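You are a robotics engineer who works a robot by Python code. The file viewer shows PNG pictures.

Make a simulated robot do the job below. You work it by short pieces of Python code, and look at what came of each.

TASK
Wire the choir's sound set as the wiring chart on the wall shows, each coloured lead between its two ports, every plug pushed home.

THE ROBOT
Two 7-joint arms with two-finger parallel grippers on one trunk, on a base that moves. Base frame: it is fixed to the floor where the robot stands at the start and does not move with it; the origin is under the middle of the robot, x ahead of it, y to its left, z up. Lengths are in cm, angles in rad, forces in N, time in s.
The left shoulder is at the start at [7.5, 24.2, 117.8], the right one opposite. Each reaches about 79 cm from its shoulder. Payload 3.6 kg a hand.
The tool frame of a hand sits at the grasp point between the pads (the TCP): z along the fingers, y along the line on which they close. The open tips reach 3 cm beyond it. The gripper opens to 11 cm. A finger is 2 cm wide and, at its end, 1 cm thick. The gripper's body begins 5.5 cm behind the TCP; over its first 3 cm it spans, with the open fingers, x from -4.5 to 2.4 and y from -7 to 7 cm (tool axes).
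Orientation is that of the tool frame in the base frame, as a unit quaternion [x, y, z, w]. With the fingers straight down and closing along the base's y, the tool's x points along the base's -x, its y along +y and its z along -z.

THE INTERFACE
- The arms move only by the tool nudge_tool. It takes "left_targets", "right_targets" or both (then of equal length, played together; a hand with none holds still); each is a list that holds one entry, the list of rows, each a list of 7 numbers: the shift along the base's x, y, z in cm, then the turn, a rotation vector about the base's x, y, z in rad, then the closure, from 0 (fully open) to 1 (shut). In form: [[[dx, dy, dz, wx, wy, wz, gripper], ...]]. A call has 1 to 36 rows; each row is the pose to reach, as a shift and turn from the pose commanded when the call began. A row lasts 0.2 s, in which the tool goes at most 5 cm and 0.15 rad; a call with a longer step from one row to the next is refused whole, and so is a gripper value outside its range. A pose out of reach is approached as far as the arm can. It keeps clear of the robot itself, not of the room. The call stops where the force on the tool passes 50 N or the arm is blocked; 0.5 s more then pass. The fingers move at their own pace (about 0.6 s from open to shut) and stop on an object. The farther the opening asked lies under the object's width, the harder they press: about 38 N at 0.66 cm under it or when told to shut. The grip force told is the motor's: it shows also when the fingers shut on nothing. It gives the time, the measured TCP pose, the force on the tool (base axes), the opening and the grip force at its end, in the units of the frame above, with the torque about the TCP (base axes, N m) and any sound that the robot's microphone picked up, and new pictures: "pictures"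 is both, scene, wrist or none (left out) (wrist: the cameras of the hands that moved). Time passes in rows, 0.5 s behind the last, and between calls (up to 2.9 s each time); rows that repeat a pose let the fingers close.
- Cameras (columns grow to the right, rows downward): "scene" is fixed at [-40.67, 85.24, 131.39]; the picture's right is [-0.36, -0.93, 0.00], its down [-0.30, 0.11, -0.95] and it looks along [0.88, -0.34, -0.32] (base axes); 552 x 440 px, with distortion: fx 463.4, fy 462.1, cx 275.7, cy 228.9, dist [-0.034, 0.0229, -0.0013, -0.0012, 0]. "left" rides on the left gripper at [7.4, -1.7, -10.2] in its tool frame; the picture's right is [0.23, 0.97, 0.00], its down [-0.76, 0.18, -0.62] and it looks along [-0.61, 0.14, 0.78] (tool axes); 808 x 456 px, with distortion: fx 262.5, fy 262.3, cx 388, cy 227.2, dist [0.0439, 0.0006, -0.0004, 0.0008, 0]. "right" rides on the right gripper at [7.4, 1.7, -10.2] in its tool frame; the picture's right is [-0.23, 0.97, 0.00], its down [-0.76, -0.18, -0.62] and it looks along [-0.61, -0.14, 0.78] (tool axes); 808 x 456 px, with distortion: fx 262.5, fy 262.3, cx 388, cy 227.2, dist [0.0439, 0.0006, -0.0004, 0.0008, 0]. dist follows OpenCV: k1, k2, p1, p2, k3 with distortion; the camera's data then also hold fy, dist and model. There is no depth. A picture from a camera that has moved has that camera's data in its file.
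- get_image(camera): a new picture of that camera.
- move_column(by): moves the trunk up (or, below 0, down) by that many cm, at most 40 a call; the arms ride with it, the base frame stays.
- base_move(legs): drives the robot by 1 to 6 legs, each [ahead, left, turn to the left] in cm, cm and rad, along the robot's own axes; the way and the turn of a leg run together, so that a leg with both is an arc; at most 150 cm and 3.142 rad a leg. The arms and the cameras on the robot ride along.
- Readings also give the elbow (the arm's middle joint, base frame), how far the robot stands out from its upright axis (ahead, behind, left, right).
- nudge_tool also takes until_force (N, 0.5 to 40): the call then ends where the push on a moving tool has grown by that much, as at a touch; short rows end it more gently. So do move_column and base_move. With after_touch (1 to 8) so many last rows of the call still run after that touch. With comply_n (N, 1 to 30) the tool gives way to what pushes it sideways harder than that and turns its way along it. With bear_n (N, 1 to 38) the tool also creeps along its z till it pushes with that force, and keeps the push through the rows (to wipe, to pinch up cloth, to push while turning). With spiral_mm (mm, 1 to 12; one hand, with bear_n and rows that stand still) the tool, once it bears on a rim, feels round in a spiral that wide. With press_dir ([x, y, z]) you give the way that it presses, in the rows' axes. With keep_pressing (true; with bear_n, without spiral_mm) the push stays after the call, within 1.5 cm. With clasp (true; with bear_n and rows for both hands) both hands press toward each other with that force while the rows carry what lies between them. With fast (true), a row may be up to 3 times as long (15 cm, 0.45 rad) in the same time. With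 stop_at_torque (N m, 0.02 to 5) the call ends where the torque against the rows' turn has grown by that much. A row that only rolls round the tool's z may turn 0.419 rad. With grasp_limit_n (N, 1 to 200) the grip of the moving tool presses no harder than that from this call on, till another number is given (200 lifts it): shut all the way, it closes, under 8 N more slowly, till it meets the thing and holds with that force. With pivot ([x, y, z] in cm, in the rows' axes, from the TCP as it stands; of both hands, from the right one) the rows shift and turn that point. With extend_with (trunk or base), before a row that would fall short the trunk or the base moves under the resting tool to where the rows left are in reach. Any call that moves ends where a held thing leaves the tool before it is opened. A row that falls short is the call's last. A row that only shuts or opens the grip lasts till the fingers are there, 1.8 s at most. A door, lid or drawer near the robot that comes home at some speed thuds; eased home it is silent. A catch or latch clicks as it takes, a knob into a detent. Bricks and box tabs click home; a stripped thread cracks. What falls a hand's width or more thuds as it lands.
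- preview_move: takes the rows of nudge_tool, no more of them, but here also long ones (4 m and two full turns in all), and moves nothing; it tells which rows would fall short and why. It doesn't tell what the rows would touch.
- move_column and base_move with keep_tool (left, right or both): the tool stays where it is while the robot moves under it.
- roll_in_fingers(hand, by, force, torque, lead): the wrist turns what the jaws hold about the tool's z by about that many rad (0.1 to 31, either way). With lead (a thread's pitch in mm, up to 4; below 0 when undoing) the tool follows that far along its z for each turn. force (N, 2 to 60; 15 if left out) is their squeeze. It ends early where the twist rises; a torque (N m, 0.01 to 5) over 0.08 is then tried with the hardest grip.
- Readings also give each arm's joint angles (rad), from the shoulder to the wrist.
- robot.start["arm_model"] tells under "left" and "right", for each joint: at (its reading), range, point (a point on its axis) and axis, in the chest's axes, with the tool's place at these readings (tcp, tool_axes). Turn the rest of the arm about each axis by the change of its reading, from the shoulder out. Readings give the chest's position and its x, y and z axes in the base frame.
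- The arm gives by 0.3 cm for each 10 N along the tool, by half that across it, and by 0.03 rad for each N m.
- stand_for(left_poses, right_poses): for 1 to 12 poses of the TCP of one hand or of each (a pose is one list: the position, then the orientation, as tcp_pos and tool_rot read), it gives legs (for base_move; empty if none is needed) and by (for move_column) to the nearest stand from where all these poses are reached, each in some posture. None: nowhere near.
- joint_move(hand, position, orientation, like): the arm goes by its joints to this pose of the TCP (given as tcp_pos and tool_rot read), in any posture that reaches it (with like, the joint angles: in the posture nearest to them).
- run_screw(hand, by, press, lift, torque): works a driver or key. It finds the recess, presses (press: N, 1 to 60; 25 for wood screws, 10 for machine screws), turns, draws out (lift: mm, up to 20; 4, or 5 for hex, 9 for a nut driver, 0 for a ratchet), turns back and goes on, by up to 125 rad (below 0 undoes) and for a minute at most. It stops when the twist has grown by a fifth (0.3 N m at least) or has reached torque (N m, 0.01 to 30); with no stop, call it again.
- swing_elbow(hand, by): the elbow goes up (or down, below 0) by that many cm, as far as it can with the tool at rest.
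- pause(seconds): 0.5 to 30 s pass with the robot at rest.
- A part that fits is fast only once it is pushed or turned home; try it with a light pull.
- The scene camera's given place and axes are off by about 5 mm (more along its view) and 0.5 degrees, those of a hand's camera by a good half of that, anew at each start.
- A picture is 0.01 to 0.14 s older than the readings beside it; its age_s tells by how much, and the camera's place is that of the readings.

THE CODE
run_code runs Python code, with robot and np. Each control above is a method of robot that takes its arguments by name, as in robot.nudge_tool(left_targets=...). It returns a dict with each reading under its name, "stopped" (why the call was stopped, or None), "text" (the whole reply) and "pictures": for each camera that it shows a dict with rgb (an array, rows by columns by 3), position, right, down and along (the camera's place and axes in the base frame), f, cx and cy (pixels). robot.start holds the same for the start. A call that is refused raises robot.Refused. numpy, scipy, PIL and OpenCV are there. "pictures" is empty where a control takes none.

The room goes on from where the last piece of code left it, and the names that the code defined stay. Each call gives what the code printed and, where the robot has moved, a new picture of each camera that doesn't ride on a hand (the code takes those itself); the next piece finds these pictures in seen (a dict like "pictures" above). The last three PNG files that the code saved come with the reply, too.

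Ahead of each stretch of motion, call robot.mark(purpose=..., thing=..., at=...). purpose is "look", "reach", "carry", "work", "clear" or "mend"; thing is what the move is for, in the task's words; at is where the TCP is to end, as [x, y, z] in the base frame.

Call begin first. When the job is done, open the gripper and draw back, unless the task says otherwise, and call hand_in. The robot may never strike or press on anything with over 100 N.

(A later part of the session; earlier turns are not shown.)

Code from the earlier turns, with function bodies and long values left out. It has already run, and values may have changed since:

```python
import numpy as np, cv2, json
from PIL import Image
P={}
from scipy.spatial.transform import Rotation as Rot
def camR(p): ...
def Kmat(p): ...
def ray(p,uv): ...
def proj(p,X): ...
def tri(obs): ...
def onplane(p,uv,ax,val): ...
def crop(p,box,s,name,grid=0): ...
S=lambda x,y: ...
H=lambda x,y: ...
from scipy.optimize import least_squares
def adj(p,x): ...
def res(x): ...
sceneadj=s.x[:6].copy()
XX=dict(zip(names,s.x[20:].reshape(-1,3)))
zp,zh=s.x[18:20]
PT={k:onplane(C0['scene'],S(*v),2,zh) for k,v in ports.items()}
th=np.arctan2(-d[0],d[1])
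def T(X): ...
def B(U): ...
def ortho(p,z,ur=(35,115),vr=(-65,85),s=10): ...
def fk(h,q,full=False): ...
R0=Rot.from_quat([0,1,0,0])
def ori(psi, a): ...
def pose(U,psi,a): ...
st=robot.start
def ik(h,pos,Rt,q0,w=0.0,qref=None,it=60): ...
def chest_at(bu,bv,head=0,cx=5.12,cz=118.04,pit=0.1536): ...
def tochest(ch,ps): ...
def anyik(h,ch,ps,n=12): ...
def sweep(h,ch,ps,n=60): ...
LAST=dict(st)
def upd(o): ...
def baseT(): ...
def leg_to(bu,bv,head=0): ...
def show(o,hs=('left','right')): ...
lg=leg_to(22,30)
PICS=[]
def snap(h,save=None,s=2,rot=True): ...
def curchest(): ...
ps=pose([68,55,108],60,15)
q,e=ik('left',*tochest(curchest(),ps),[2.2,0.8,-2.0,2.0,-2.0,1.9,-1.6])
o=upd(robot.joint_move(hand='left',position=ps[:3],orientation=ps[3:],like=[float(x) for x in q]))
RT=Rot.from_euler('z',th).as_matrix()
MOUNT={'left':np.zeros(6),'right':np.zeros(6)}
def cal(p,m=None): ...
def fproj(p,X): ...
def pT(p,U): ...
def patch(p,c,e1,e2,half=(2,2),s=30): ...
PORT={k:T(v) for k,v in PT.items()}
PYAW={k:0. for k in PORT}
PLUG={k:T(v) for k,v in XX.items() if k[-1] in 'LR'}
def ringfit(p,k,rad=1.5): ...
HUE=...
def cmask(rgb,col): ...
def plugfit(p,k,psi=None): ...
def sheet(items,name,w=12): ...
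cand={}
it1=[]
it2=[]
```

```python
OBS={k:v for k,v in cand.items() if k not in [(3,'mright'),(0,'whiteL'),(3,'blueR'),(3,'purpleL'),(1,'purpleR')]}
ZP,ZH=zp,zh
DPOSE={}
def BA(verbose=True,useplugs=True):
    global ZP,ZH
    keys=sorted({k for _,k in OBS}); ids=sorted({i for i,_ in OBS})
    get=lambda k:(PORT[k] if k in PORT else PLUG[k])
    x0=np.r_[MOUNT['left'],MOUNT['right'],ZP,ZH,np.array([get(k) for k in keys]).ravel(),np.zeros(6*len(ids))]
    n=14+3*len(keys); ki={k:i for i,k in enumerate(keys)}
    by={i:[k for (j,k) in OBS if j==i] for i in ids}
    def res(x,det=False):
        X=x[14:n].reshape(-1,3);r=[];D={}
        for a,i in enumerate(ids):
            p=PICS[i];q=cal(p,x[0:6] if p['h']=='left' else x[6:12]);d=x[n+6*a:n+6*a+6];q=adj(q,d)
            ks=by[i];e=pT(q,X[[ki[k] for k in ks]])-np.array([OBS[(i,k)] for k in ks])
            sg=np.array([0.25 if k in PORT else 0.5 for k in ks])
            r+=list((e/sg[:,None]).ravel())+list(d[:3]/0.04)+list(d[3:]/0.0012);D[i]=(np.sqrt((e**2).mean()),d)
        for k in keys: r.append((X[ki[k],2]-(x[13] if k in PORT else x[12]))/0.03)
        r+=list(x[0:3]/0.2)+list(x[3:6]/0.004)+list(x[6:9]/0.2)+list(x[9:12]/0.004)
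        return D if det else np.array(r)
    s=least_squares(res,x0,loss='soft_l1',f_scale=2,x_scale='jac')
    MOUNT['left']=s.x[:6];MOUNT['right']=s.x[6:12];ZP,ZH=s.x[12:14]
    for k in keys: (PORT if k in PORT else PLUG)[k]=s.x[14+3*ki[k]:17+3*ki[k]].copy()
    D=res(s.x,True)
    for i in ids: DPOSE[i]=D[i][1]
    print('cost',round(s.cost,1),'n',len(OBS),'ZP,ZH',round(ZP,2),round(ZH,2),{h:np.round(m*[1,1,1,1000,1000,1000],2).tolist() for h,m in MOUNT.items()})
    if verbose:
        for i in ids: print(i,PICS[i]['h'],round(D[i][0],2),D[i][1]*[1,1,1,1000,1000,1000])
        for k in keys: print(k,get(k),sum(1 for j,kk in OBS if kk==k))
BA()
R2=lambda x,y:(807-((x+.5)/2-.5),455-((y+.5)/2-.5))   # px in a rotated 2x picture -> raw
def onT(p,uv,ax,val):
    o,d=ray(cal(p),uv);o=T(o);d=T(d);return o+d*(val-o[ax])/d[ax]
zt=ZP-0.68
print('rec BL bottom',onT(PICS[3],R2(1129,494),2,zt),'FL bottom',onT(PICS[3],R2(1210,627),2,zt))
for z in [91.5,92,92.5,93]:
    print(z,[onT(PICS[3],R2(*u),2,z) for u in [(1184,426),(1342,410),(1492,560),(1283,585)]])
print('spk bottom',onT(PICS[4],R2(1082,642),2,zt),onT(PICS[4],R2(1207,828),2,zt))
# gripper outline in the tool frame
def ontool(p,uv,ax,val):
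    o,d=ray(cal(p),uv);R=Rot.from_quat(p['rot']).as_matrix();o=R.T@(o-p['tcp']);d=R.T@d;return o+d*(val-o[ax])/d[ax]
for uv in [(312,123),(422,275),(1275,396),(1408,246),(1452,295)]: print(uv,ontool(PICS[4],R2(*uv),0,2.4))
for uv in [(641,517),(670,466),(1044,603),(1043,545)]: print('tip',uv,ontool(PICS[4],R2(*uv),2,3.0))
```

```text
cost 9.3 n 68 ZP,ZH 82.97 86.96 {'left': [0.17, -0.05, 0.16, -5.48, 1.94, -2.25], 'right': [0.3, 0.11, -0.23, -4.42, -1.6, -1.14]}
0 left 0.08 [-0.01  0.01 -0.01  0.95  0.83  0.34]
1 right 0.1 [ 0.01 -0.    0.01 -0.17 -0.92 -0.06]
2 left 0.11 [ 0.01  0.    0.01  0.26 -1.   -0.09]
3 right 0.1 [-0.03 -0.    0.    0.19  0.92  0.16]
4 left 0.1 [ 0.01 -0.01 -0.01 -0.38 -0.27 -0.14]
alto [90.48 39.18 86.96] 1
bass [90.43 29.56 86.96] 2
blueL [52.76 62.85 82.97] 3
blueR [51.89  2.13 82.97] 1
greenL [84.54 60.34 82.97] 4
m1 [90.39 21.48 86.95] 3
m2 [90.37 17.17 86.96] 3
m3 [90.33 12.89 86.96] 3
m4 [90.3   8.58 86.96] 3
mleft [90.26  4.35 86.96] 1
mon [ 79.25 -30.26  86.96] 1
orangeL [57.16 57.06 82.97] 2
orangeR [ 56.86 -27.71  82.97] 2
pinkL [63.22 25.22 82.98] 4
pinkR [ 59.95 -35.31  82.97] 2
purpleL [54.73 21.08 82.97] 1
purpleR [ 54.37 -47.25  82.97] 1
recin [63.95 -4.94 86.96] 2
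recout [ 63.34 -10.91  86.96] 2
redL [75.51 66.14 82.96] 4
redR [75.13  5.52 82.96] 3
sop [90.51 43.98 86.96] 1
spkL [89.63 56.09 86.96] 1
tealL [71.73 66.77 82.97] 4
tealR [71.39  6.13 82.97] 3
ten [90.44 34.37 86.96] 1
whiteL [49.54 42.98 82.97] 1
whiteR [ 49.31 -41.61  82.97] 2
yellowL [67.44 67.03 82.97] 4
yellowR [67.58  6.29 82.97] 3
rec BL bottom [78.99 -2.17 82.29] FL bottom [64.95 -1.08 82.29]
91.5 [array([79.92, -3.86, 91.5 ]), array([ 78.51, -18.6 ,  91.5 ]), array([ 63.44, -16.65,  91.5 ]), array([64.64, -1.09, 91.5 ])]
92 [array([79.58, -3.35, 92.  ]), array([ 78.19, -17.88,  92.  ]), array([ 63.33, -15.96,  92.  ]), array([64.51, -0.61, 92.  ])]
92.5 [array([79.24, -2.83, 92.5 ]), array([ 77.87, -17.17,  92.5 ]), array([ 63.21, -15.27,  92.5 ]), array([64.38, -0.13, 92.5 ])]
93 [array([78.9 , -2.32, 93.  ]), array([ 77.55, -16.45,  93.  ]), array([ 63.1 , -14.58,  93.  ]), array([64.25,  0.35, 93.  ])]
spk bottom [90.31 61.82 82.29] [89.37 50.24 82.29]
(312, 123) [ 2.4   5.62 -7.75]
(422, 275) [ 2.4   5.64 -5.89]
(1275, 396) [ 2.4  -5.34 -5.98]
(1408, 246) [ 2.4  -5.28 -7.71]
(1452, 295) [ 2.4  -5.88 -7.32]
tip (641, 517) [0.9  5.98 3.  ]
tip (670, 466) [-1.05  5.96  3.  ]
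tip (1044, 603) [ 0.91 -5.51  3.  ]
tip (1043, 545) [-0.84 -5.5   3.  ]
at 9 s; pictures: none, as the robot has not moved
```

```python
from scipy.interpolate import PchipInterpolator
ZT=ZP-0.68
def oriT(psi,a,roll=0): return Rot.from_euler('ZYX',[psi,-a,roll],degrees=True)*R0
def state(h):
    e=(Rot.from_euler('z',-th)*Rot.from_quat(LAST[h+'_tool_rot'])*R0.inv()).as_euler('ZYX',degrees=True)
    return np.r_[T(LAST[h+'_tcp_pos']),e[0],-e[1],e[2],GW[h]]
GW={'left':11.,'right':11.}
def plan(W,vmax=4.0,wmax=0.13,hold=0,ease=2.0,minrows=1):
    hs=list(W);A={h:np.array([state(h)]+[np.array(w,float) for w in W[h]]) for h in hs};n=len(A[hs[0]]);t=[0]
    for i in range(1,n):
        c=0.3
        for h in hs:
            a,b=A[h][i-1],A[h][i];c=max(c,np.linalg.norm(b[:3]-a[:3])/vmax,(oriT(*b[3:6])*oriT(*a[3:6]).inv()).magnitude()/wmax)
        t.append(t[-1]+c)
    N=max(minrows,int(np.ceil(t[-1]+ease)))
    while True:
        k=np.arange(N)+0.5;sp=np.minimum(1,np.minimum(k,N-k)/max(ease,0.5));tt=np.cumsum(sp)/sp.sum()*t[-1]
        out={h:PchipInterpolator(t,A[h])(np.clip(tt,0,t[-1])) for h in hs};ok=True
        for h in hs:
            Z=np.vstack([A[h][0],out[h]])
            for a,b in zip(Z[:-1],Z[1:]):
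                if np.linalg.norm(b[:3]-a[:3])>min(4.9,vmax*1.25) or (oriT(*b[3:6])*oriT(*a[3:6]).inv()).magnitude()>0.147: ok=False
        if ok: break
        N+=1
    if hold: out={h:np.vstack([v]+[v[-1:]]*hold) for h,v in out.items()}
    return out
def torows(pl_):
    kw={}
    for h,Z in pl_.items():
        s0=state(h);R_0=oriT(*s0[3:6])
        kw[h+'_targets']=[[[float(x) for x in np.r_[RT@(z[:3]-s0[:3]),RT@(oriT(*z[3:6])*R_0.inv()).as_rotvec(),np.clip(1-z[6]/11,0,1)]] for z in Z]]
    return kw
def box(c0,c1,n=4): return np.array(np.meshgrid(*[np.linspace(a,b,max(2,int(abs(b-a)/1.0)+1)) for a,b in zip(c0,c1)])).reshape(3,-1).T
def handpts(h,w,plug=None):
    w=max(w,1.3);cy=-1.7 if h=='left' else 1.7
    d={'body':box((-4.5,-6.1,-11),(2.4,6.1,-5.5)),'cam':box((5.5,cy-2.5,-14),(10,cy+2.5,-8.5)),'wrist':box((-4,-4,-22),(4,4,-11)),
       'fing':np.vstack([box((-1,w/2,0),(1,w/2+1,3)),box((-1,-w/2-1,0),(1,-w/2,3)),box((-1.1,w/2,-5.5),(1.1,w/2+1.6,0)),box((-1.1,-w/2-1.6,-5.5),(1.1,-w/2,0))])}
    if plug is not None: d['plug']=np.array([plug[0]+plug[1]*t_ for t_ in np.linspace(-2,4.5,8)])
    return d
# boxes: front-left corner (u,v), yaw, depth, width, top
DEV={'spkL':(90.3,61.8,-4.7,14,11.7,102.8),'rcv':(90.5,46.8,0,14,20.2,92.8),'mix':(90.4,24.4,-0.4,14,40.5,94.2),'rec':(64.6,-1.0,-4.6,14.5,15,93),'mon':(80.5,-25.0,-12,14,11,98),'spkR':(87.5,-45,-22,14,12,102.8),'wall':(107,150,0,10,300,250)}
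def sdf(X,d):
    u,v,y,dep,wid,top=d;y=np.radians(y);e1=np.array([np.cos(y),np.sin(y)]);e2=np.array([np.sin(y),-np.cos(y)])
    r=X[:,:2]-[u,v];q=np.stack([np.abs(r@e1-dep/2)-dep/2,np.abs(r@e2-wid/2)-wid/2,X[:,2]-top],1)
    return np.linalg.norm(np.maximum(q,0),axis=1)+np.minimum(q.max(1),0)
from scipy.spatial import cKDTree
HELD={'left':None,'right':None}
def check(pl_,lim=2.5):
    N=len(next(iter(pl_.values())));best={}
    for i in range(N):
        al={}
        for h in ['left','right']:
            z=pl_[h][i] if h in pl_ else state(h);R=oriT(*z[3:6]).as_matrix();al[h]=[]
            for part,p_ in handpts(h,z[6],HELD[h]).items():
                X=p_@R.T+z[:3];al[h].append(X)
                if h not in pl_: continue
                for dn,d in list(DEV.items())+[('table',None)]:
                    m=sdf(X,d).min() if d else X[:,2].min()-ZT
                    if m<best.get((h,part,dn),(99,))[0]: best[(h,part,dn)]=(round(float(m),1),i)
        m=cKDTree(np.vstack(al['left'])).query(np.vstack(al['right']))[0].min()
        if m<best.get('hands',(99,))[0]: best['hands']=(round(float(m),1),i)
    print('rows',N,{k:v for k,v in best.items() if v[0]<lim or k=='hands'})
def prev(pl_):
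    check(pl_); o=robot.preview_move(**torows(pl_)); print(o['text']); return o['text']
def go(pl_,quiet=False,**kw):
    o=upd(robot.nudge_tool(**torows(pl_),**kw))
    for h in pl_: GW[h]=float(pl_[h][-1][6])
    if not quiet: show(o,list(pl_))
    for k in o:
        if 'sound' in k or 'heard' in k: print(k,o[k])
    return o
def grasp_state(c,psi,a,w,up=0.,clear=0.1,back=0.25):
    d=np.array([np.cos(np.radians(psi)),np.sin(np.radians(psi)),0]);ar=np.radians(a)
    p_=np.array(c,float)-d*(back+3*np.sin(ar));p_[2]=ZT+clear+3*np.cos(ar)+np.sin(ar)+up
    return np.r_[p_,psi,a,0,w]
gl=grasp_state([82.4,60.3,ZP],90,18,6.6);gr=grasp_state([82.4,-0.3,ZP],-90,22,3.2)
up=lambda s_,dz,du=0,dv=0:s_+np.array([du,dv,dz,0,0,0,0])
pl1=plan({'left':[up(gl,13,-3,-1),up(gl,5)],'right':[up(gr,15,-1,3),up(gr,5,0,0.8)]})
prev(pl1);check({'left':np.array([gl]),'right':np.array([gr])});print(gl,gr)
```

```text
rows 25 {('left', 'body', 'spkL'): (1.1, 24), ('right', 'body', 'mix'): (1.9, 24), ('right', 'fing', 'rec'): (2.1, 24), 'hands': (2.9, 0)}
every row is in reach
rows 1 {('left', 'body', 'spkL'): (1.1, 0), ('left', 'fing', 'table'): (0.1, 0), ('right', 'body', 'mix'): (1.7, 0), ('right', 'body', 'rec'): (0.9, 0), ('right', 'fing', 'rec'): (1.4, 0), ('right', 'fing', 'table'): (0.1, 0), 'hands': (29.7, 0)}
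[82.4  59.12 85.55 90.   18.    0.    6.6 ] [ 82.4    1.07  85.55 -90.    22.     0.     3.2 ]
at 9 s; pictures: scene
```

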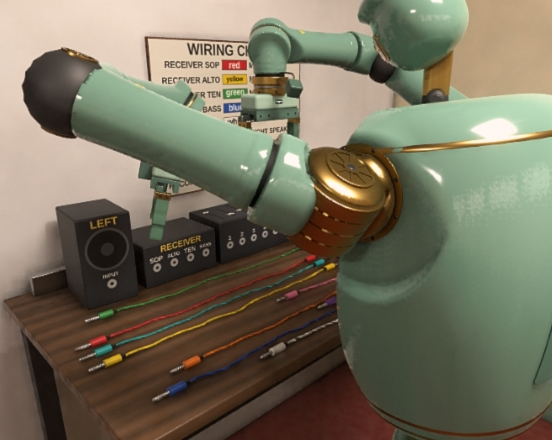

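```python
robot.mark(purpose='reach',thing='green lead, both plugs',at=list(map(float,B(gl[:3]))))
go(pl1)
snap('left','a.png');snap('right','b.png');
```

```text
t 15.0 stopped: None
left T [82.44 59.13 90.86] psi,tilt,roll [90.08 18.23  0.18] F [-0.47  0.42 -0.1 ] w 6.6 ff 0.0 q [ 1.8   0.45 -2.05  1.1  -2.07  1.67 -1.42] el [ 58.14  65.81 118.58]
right T [82.41  1.95 90.66] psi,tilt,roll [-89.9   22.03  -0.1 ] F [-1.41  0.27  0.  ] w 3.27 ff 0.1 q [ 1.82  0.42 -2.11  1.11 -2.09  1.69 -1.38] el [ 58.8   -4.18 118.81]
at 15 s; pictures: scene, a.png, b.png
```

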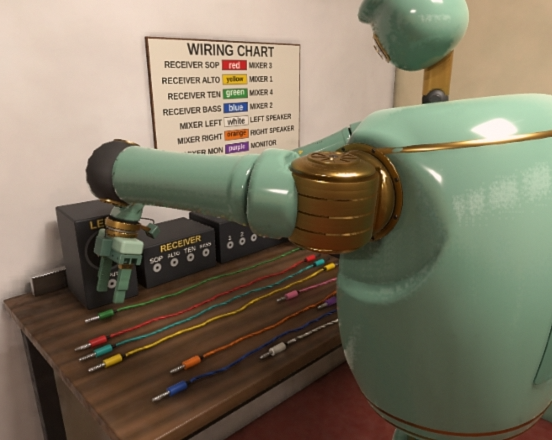

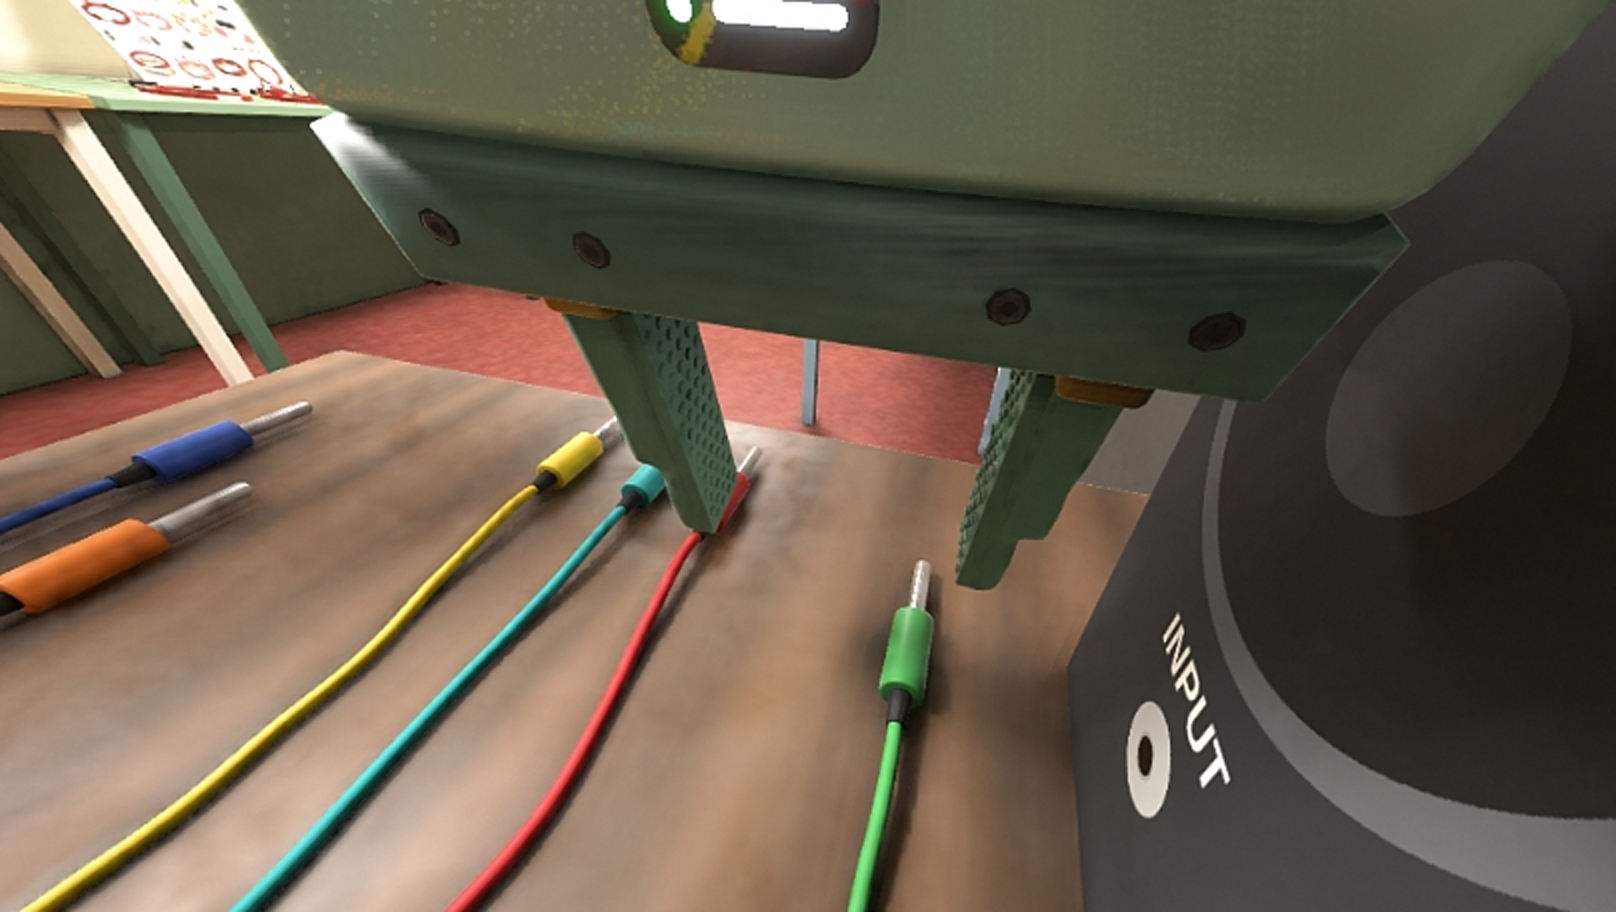

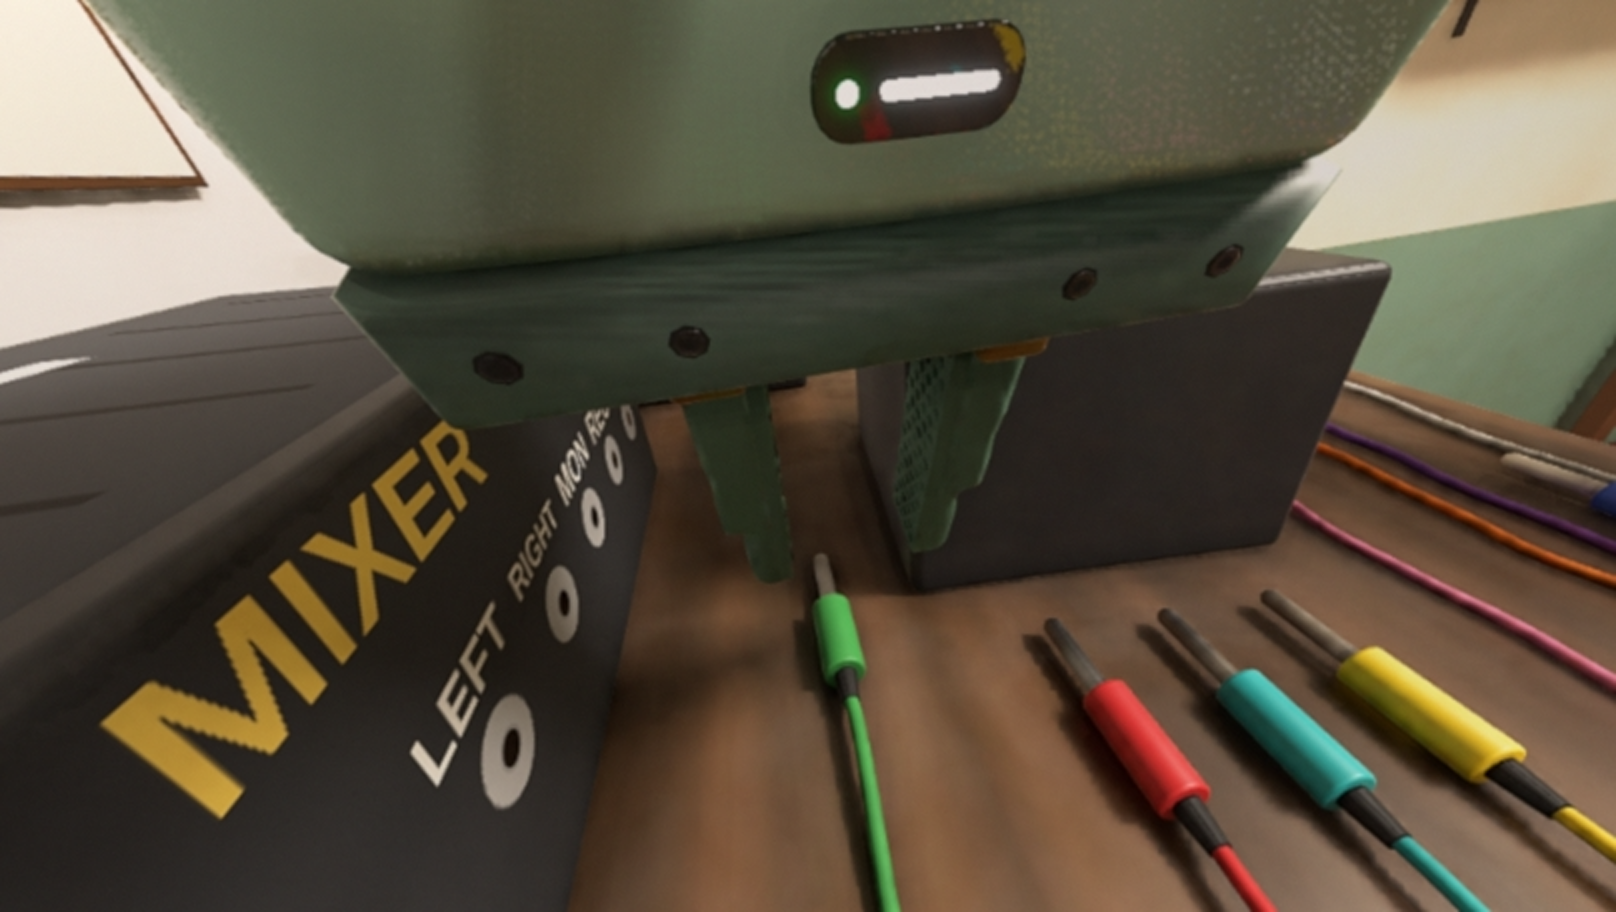

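```python
def addobs(ids,plugs=(),thr=0.8,skip=(),name='a.png'):
    it=[]
    for i in ids:
        p=PICS[i]
        for k in PORT:
            r=ringfit(p,k)
            if r and r[1]>thr and (i,k) not in skip: OBS[(i,k)]=r[0]; it.append((f"{i} {k} {r[1]:.2f}",r[3]))
        for k in plugs:
            r=plugfit(p,k)
            if r and (i,k) not in skip: OBS[(i,k)]=r[0]; it.append((f"{i} {k} {r[1]:.1f}",r[3]))
    sheet(it,name,10)
addobs([5,6],['greenL','greenR','yellowL','redR','tealR','yellowR'])
BA()
Image.fromarray(np.vstack([ortho(cal(PICS[5]),ZP,(79,90),(52,68),50),ortho(cal(PICS[6]),ZP,(73,88),(-6,10),50)])).save('b.png')
```

```text
cost 20.2 n 80 ZP,ZH 82.8 86.84 {'left': [0.19, -0.08, 0.24, -6.08, 0.09, -4.29], 'right': [0.16, 0.04, -0.2, -4.2, -2.27, -3.53]}
0 left 0.12 [ 0.01  0.01 -0.03  0.36  0.51  0.33]
1 right 0.16 [ 0.02 -0.01  0.01 -0.52 -1.32 -0.38]
2 left 0.12 [-0.01  0.01  0.01  0.12 -0.55  0.28]
3 right 0.15 [-0.05  0.01  0.    0.41  1.79  0.32]
4 left 0.28 [ 0.01  0.01 -0.05 -0.48 -0.05 -0.32]
5 left 0.29 [ 0.03 -0.01  0.06  0.25  0.49  0.12]
6 right 0.09 [-0.01 -0.02  0.   -0.27  0.13  0.29]
alto [90.66 39.25 86.84] 1
bass [90.62 29.6  86.84] 2
blueL [52.78 62.89 82.8 ] 3
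blueR [52.07  2.04 82.8 ] 1
greenL [84.66 60.47 82.8 ] 5
greenR [82.72 -0.36 82.8 ] 1
m1 [90.61 21.51 86.84] 3
m2 [90.6  17.19 86.84] 3
m3 [90.57 12.9  86.84] 3
m4 [90.55  8.59 86.84] 3
mleft [90.53  4.33 86.84] 2
mmon [90.51 -4.37 86.84] 1
mon [ 79.57 -30.33  86.84] 1
mrec [90.51 -8.69 86.84] 1
mright [90.52 -0.1  86.84] 1
mtape [ 90.44 -12.74  86.84] 1
orangeL [57.22 57.1  82.81] 2
orangeR [ 57.12 -27.91  82.8 ] 2
pinkL [63.38 25.21 82.81] 4
pinkR [ 60.25 -35.54  82.8 ] 2
purpleL [54.86 21.05 82.8 ] 1
purpleR [ 54.67 -47.56  82.8 ] 1
recin [64.18 -5.03 86.84] 2
recout [ 63.59 -11.    86.84] 2
redL [75.59 66.26 82.8 ] 4
redR [75.5   5.45 82.78] 4
sop [90.68 44.06 86.84] 1
spkL [89.63 56.18 86.86] 2
tealL [71.8  66.88 82.81] 4
tealR [71.64  6.09 82.8 ] 4
ten [90.63 34.43 86.84] 1
whiteL [49.62 42.96 82.8 ] 1
whiteR [ 49.58 -41.88  82.8 ] 2
yellowL [67.54 67.15 82.79] 5
yellowR [67.74  6.27 82.82] 4
at 15 s; pictures: a.png, b.png
```

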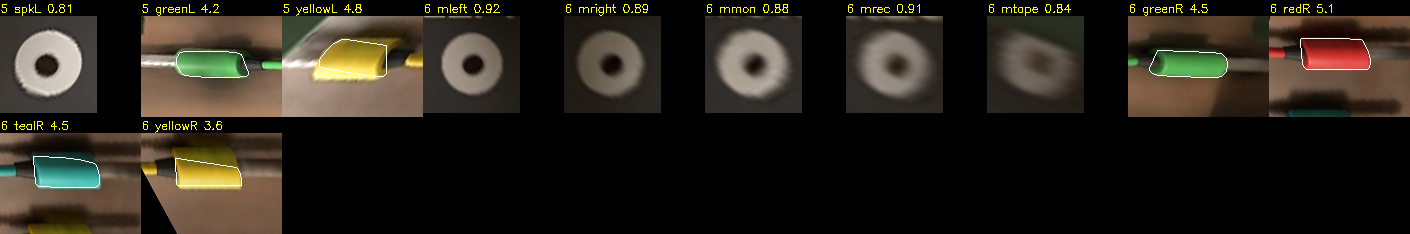

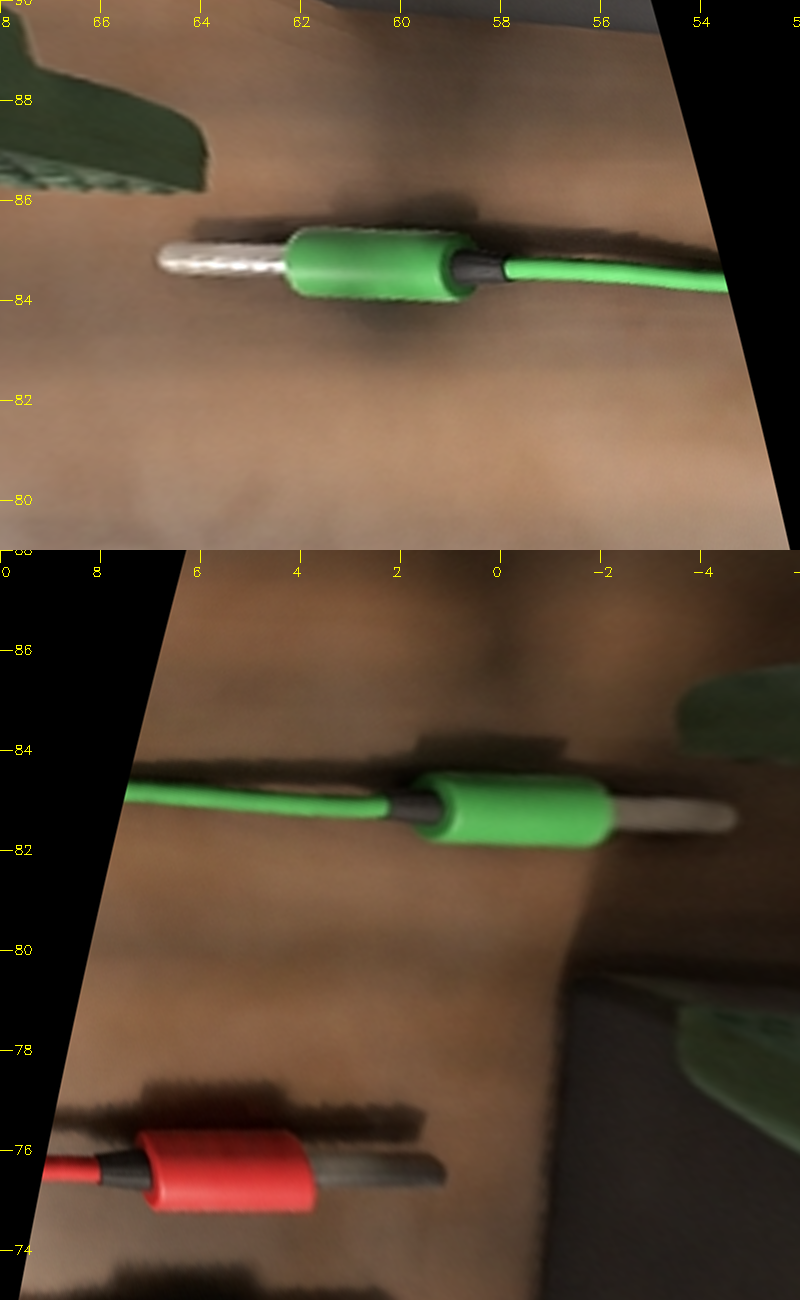

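```python
for k in [(5,'yellowL'),(6,'yellowR'),(6,'tealR')]: OBS.pop(k,None)
BA(False);print(PLUG['greenL'],PLUG['greenR'],PORT['m4'],PORT['ten'],PORT['spkL'])
ZT=ZP-0.7
gl=grasp_state([82.55,PLUG['greenL'][1],ZP],90,18,6.6);gr=grasp_state(PLUG['greenR'],-90,22,3.2)
pa=plan({'left':[up(gl,0.35)],'right':[up(gr,0.35)]},vmax=0.6,ease=1)
for h,g in [('left',gl),('right',gr)]: pa[h]=np.vstack([pa[h]]+[up(g,0.35-0.1*i) for i in range(1,8)])
check(pa)
o=go(pa,until_force=2.5);print(o['text']);print(gl,gr)
snap('left','a.png');snap('right','b.png');
```

```text
cost 15.1 n 77 ZP,ZH 82.85 86.88 {'left': [0.2, -0.11, 0.24, -5.61, -0.04, -4.01], 'right': [0.13, -0.01, -0.27, -4.04, -1.59, -3.29]}
[84.7  60.41 82.84] [82.65 -0.39 82.85] [90.54  8.53 86.88] [90.62 34.37 86.88] [89.64 56.12 86.89]
rows 17 {('left', 'body', 'spkL'): (1.0, 16), ('left', 'fing', 'spkL'): (2.4, 4), ('left', 'fing', 'table'): (-0.2, 16), ('right', 'body', 'mix'): (1.5, 16), ('right', 'body', 'rec'): (0.8, 9), ('right', 'fing', 'rec'): (1.5, 16), ('right', 'fing', 'table'): (-0.2, 16), 'hands': (28.9, 0)}
t 19.0 stopped: stopped in row 17 (left hand): the force on the tool changed by as much as was asked; the commanded pose now lies on the row's line, as far along as the tool got
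left T [82.55 59.38 85.16] psi,tilt,roll [90.01 17.93 -0.  ] F [0.13 0.81 0.4 ] w 6.6 ff 0.0 q [ 1.68  0.41 -2.04  1.   -2.07  1.57 -1.39] el [ 58.48  64.86 114.82]
right T [82.55  1.03 85.25] psi,tilt,roll [-89.9   22.03  -0.1 ] F [0.51 1.2  0.3 ] w 3.27 ff 0.1 q [ 1.7   0.4  -2.1   1.01 -2.09  1.59 -1.37] el [ 58.81  -3.17 115.03]
time: 19.0
left_tcp_pos: [52.74, 86.94, 85.16]
left_tool_rot: [0.824, -0.545, -0.13, -0.086]
left_force: [-0.2, 0.8, 0.4]
left_torque: [-0.06, 0.03, -0.02]
left_grip_width: 6.6
left_finger_force: 0.0
left_joint angles: [1.677, 0.408, -2.039, 1.004, -2.072, 1.566, -1.389]
left_elbow: [28.45, 82.57, 114.82]
right_tcp_pos: [75.57, 33.24, 85.25]
right_tool_rot: [0.541, 0.819, -0.106, 0.159]
right_force: [0.0, 1.3, 0.3]
right_torque: [0.0, 0.03, 0.01]
right_grip_width: 3.27
right_finger_force: 0.1
right_joint angles: [1.695, 0.398, -2.098, 1.009, -2.093, 1.588, -1.367]
right_elbow: [55.36, 20.09, 115.03]
left joints allow a turn about the tool's z of: [1.571, -4.712]
right joints allow a turn about the tool's z of: [4.538, -1.571]
trunk travel left (down, up): [-29.2, 47.2]
robot x, y, heading: [7.89, 36.1, 0.404]
stands out: [66.8, 32.2, 41.8, 41.7]
chest position: [13.09, 38.49, 117.76]
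chest axes: [[0.906, 0.3936, -0.1558], [-0.3985, 0.9172, 0.0], [0.1429, 0.0621, 0.9878]]
stopped in row 17 (left hand): the force on the tool changed by as much as was asked; the commanded pose now lies on the row's line, as far along as the tool got
[82.55 59.23 85.41 90.   18.    0.    6.6 ] [ 82.65   0.99  85.4  -90.    22.     0.     3.2 ]
at 19 s; pictures: scene, a.png, b.png
```

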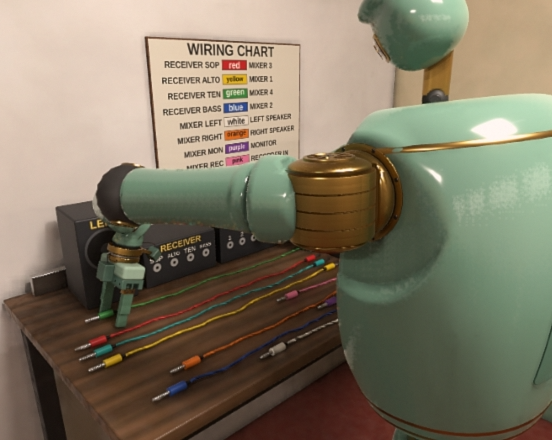

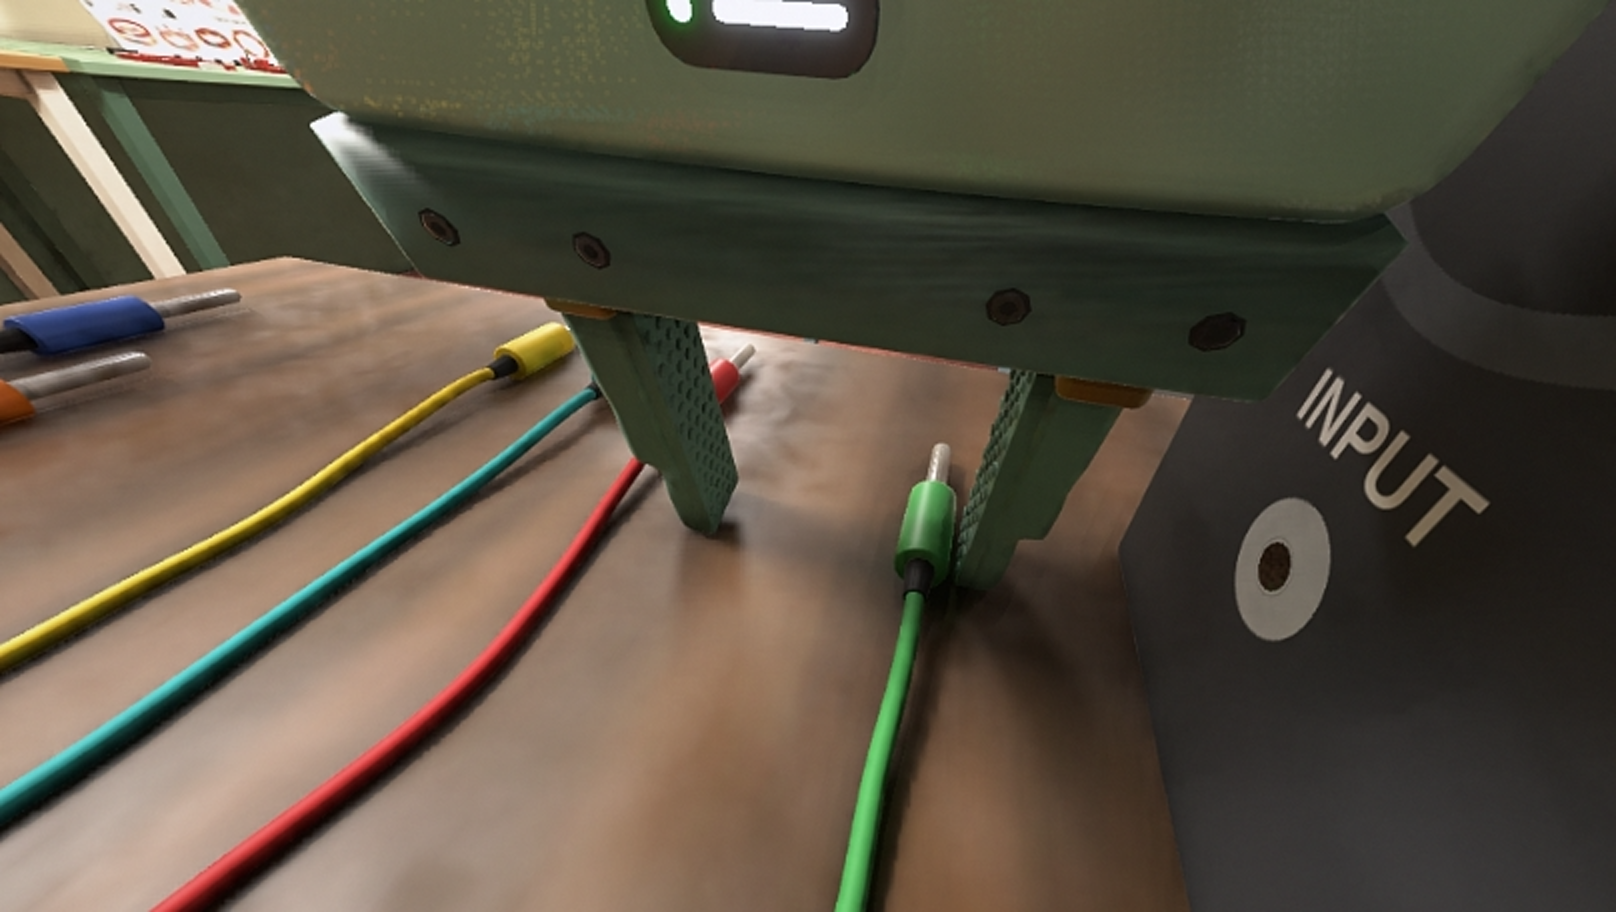

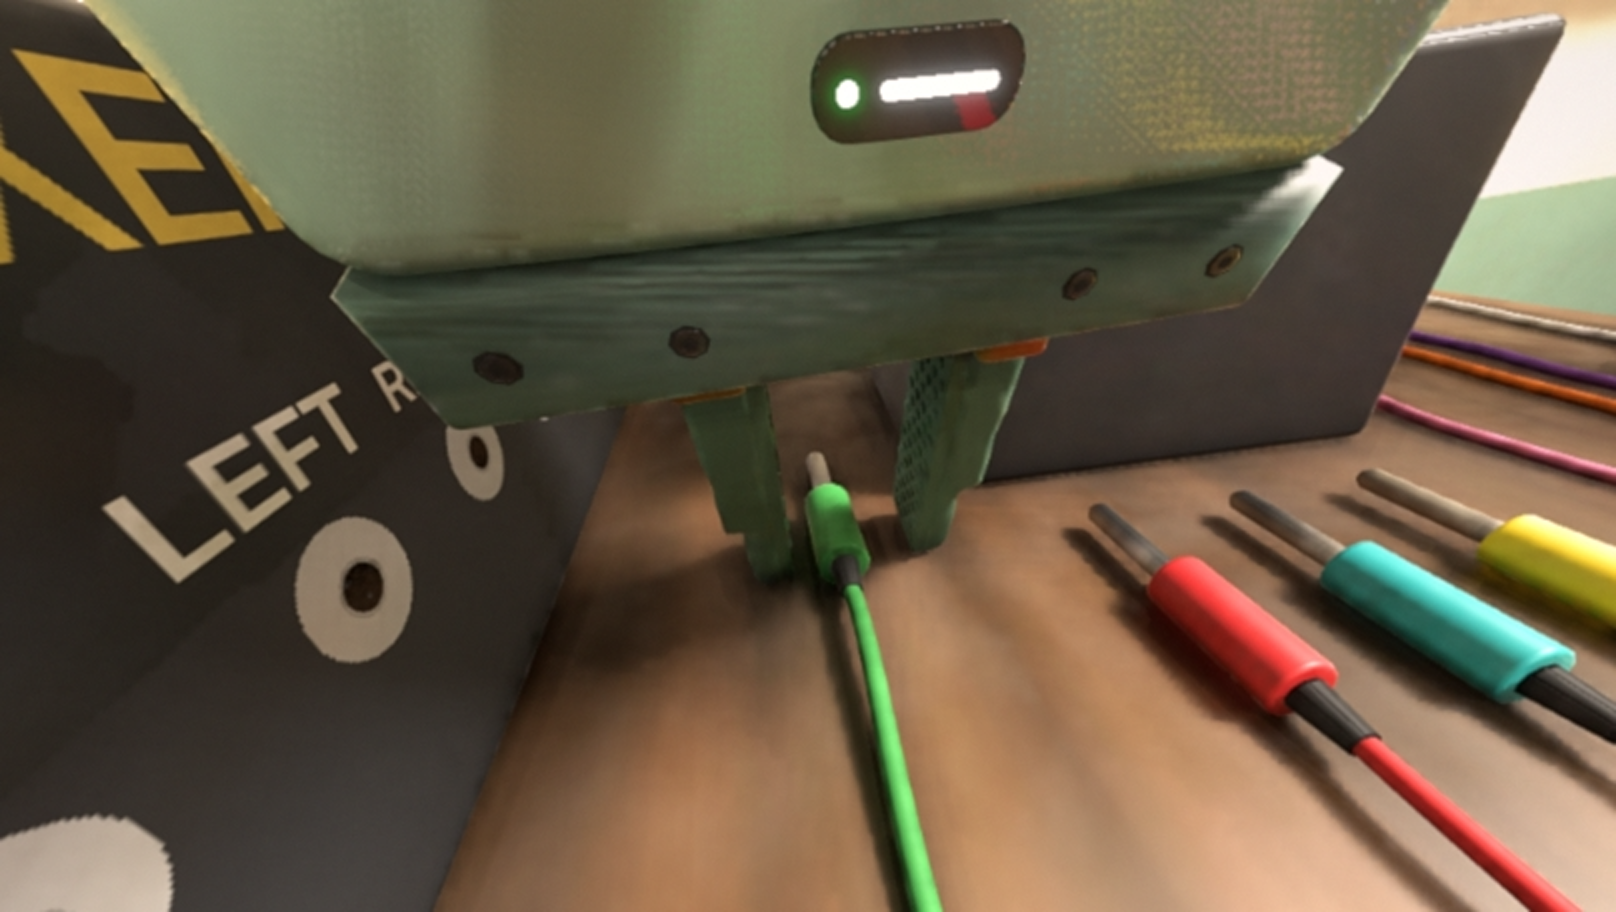

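```python
ZT=82.0
sl,sr=state('left'),state('right')
def W(s_,w): s_=np.array(s_,float);s_[6]=w;return s_
pa={'left':np.array([W(up(sl,0.1),w) for w in [5.4,4.2,3.0,1.8,0,0]]),'right':np.array([W(up(sr,0,0.05),w) for w in [3.2,3.0,2.4,1.8,0,0]])}
o=go(pa)
snap('left','a.png');snap('right','b.png');
```

```text
t 21.0 stopped: None
left T [82.48 59.42 85.28] psi,tilt,roll [90.08 17.97  0.15] F [-0.68  0.18 -0.3 ] w 1.23 ff 38.0 q [ 1.68  0.41 -2.04  1.01 -2.07  1.57 -1.39] el [ 58.29  64.8  114.83]
right T [82.67  0.87 85.27] psi,tilt,roll [-89.89  21.94  -0.17] F [-0.36  0.69  0.  ] w 1.22 ff 37.7 q [ 1.69  0.4  -2.1   1.   -2.09  1.59 -1.37] el [ 58.81  -3.17 115.03]
at 21 s; pictures: scene, a.png, b.png
```

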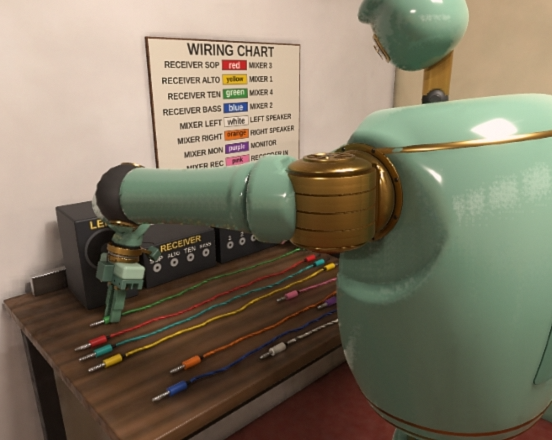

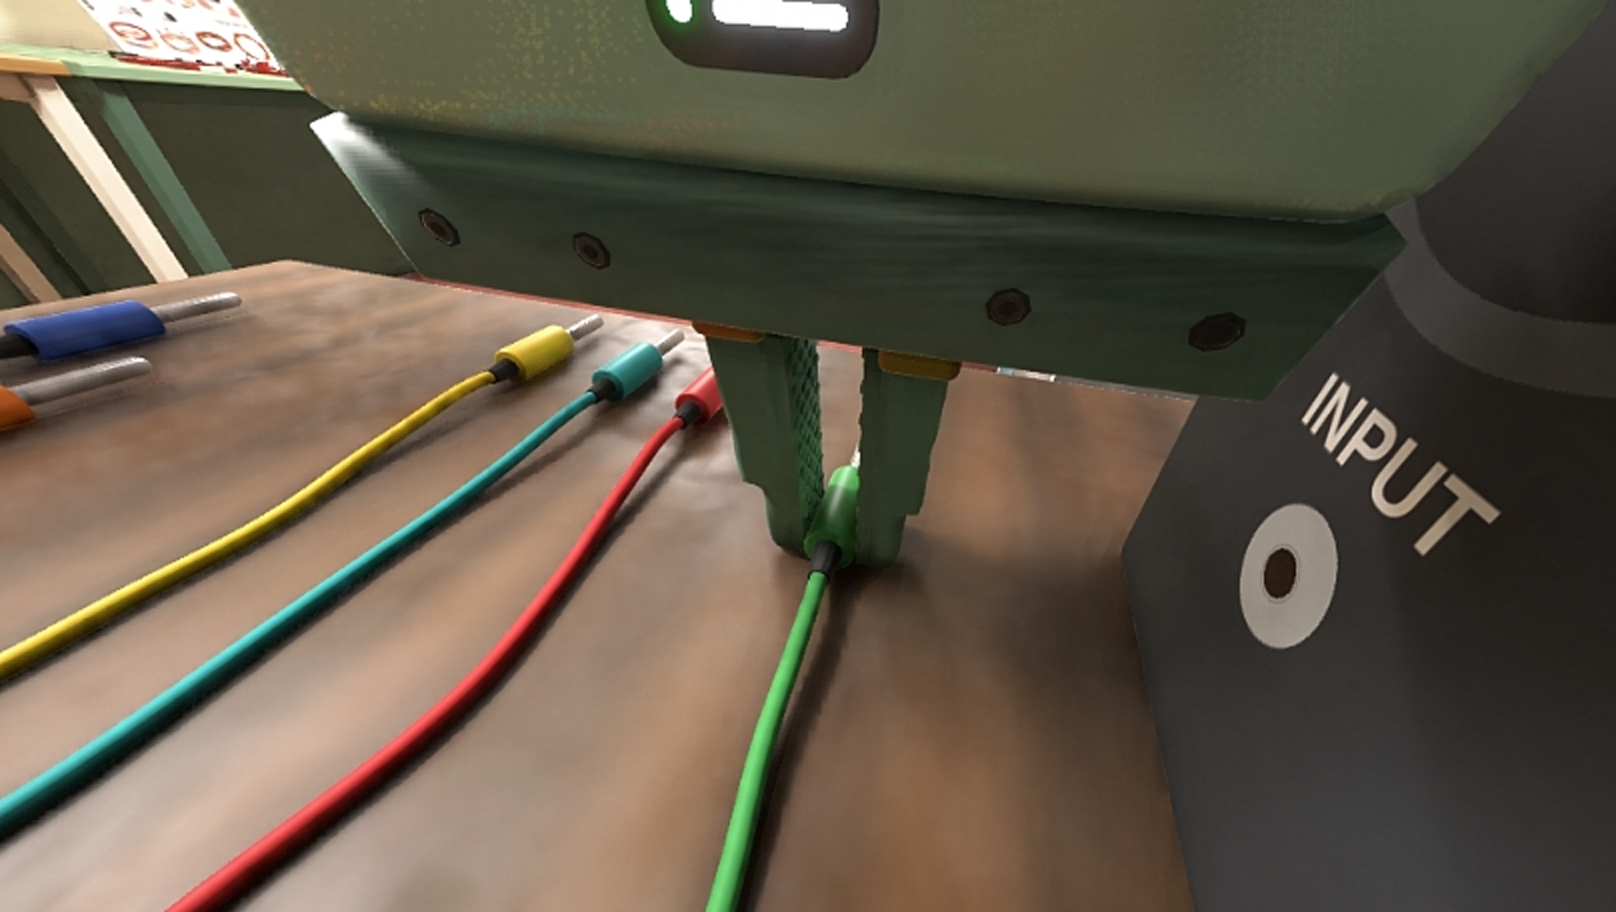

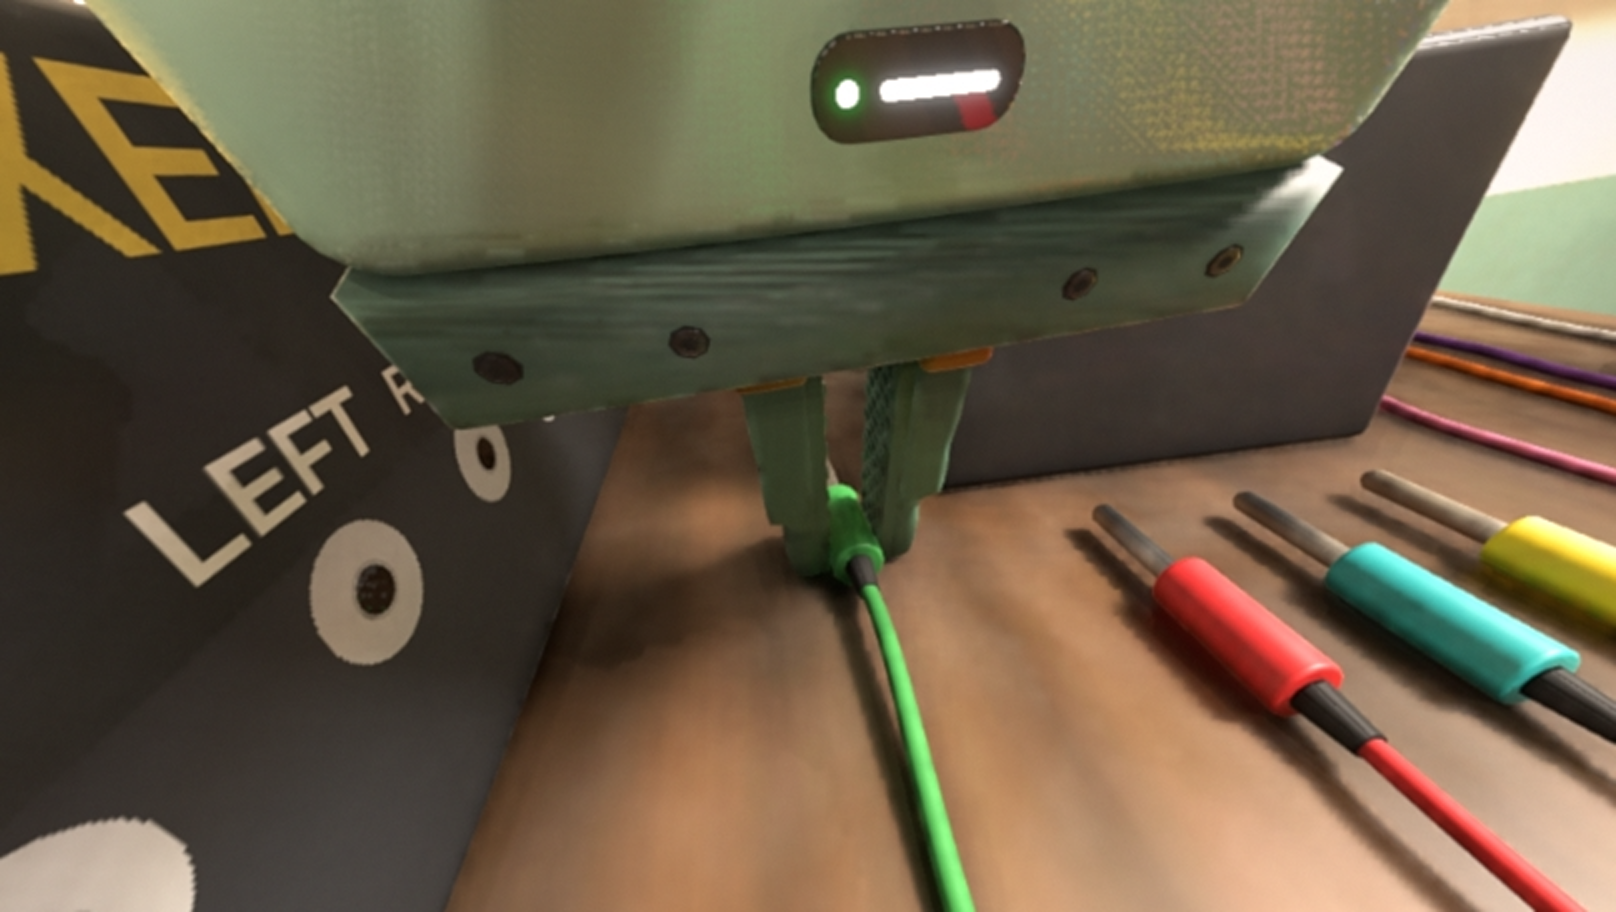

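```python
addobs([7],['greenL']);addobs([8],['greenR','redR'],name='c.png');addobs([9,10],name='c.png')
BA(False);print(PLUG['greenL'],PLUG['greenR'],PORT['m4'],PORT['ten'],PORT['spkL'],PORT['mleft'])
def toolT(p): return T(p['tcp']),RT.T@Rot.from_quat(p['rot']).as_matrix()
def plugmodel(c,d):
    d=np.array(d)/np.linalg.norm(d);e1=np.cross(d,[0,0,1]);e1/=np.linalg.norm(e1);e2=np.cross(d,e1);a=np.linspace(0,2*np.pi,40)
    circ=lambda s_,r:c+d*s_+r*(np.outer(np.cos(a),e1)+np.outer(np.sin(a),e2))
    return [circ(-1.5,0.7),circ(1.5,0.7),circ(-1.5,0.36),circ(-2.6,0.24),circ(4.2,0.32),circ(1.5,0.32)]
def overlay(p,curves,ctr,s=7,half=(55,62)):
    q=cal(p);uv0=pT(q,ctr)[0];x0,y0=int(uv0[0])-half[0],int(uv0[1])-half[1]
    M=np.array([[s,0,-s*x0],[0,s,-s*y0]],float);im=cv2.warpAffine(p['rgb'],M,(2*half[0]*s,2*half[1]*s),flags=cv2.INTER_CUBIC)
    for c in curves:
        uv=(pT(q,c)-[x0,y0])*s
        for x,y in uv: cv2.circle(im,(int(round(x)),int(round(y))),1,(255,0,255),-1)
    return np.ascontiguousarray(im[::-1,::-1])
ims=[]
for h,i,k in [('left',9,'greenL'),('right',10,'greenR')]:
    t_,R_=toolT(PICS[i]);d=-R_[:,0].copy();d[2]=0;d/=np.linalg.norm(d)
    c=PLUG[k].copy();c-=R_[:,1]*((c-t_)@R_[:,1])
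    HELD[h]=(R_.T@(c-t_),R_.T@d);print(h,HELD[h])
    ims.append(overlay(PICS[i],plugmodel(c,d),c))
Image.fromarray(np.hstack(ims)).save('a.png')
Image.fromarray(np.hstack([overlay(PICS[7],plugmodel(PLUG['greenL'],[0.04,1,0]),PLUG['greenL']),overlay(PICS[8],plugmodel(PLUG['greenR'],[-0.03,-1,0]),PLUG['greenR'])])).save('b.png')
```

```text
cost 25.6 n 83 ZP,ZH 82.88 86.97 {'left': [0.22, -0.07, 0.29, -4.97, -1.16, -3.8], 'right': [0.15, 0.05, -0.28, -3.42, -2.54, -3.33]}
[84.71 60.41 82.87] [82.65 -0.39 82.88] [90.52  8.57 86.97] [90.58 34.38 86.97] [89.59 56.09 86.99] [90.45  4.35 86.98]
left (array([-0.2 , -0.  ,  2.59]), array([-0.95, -0.  ,  0.31]))
right (array([-0.28,  0.  ,  2.69]), array([-0.93,  0.  ,  0.37]))
at 21 s; pictures: c.png, a.png, b.png
```

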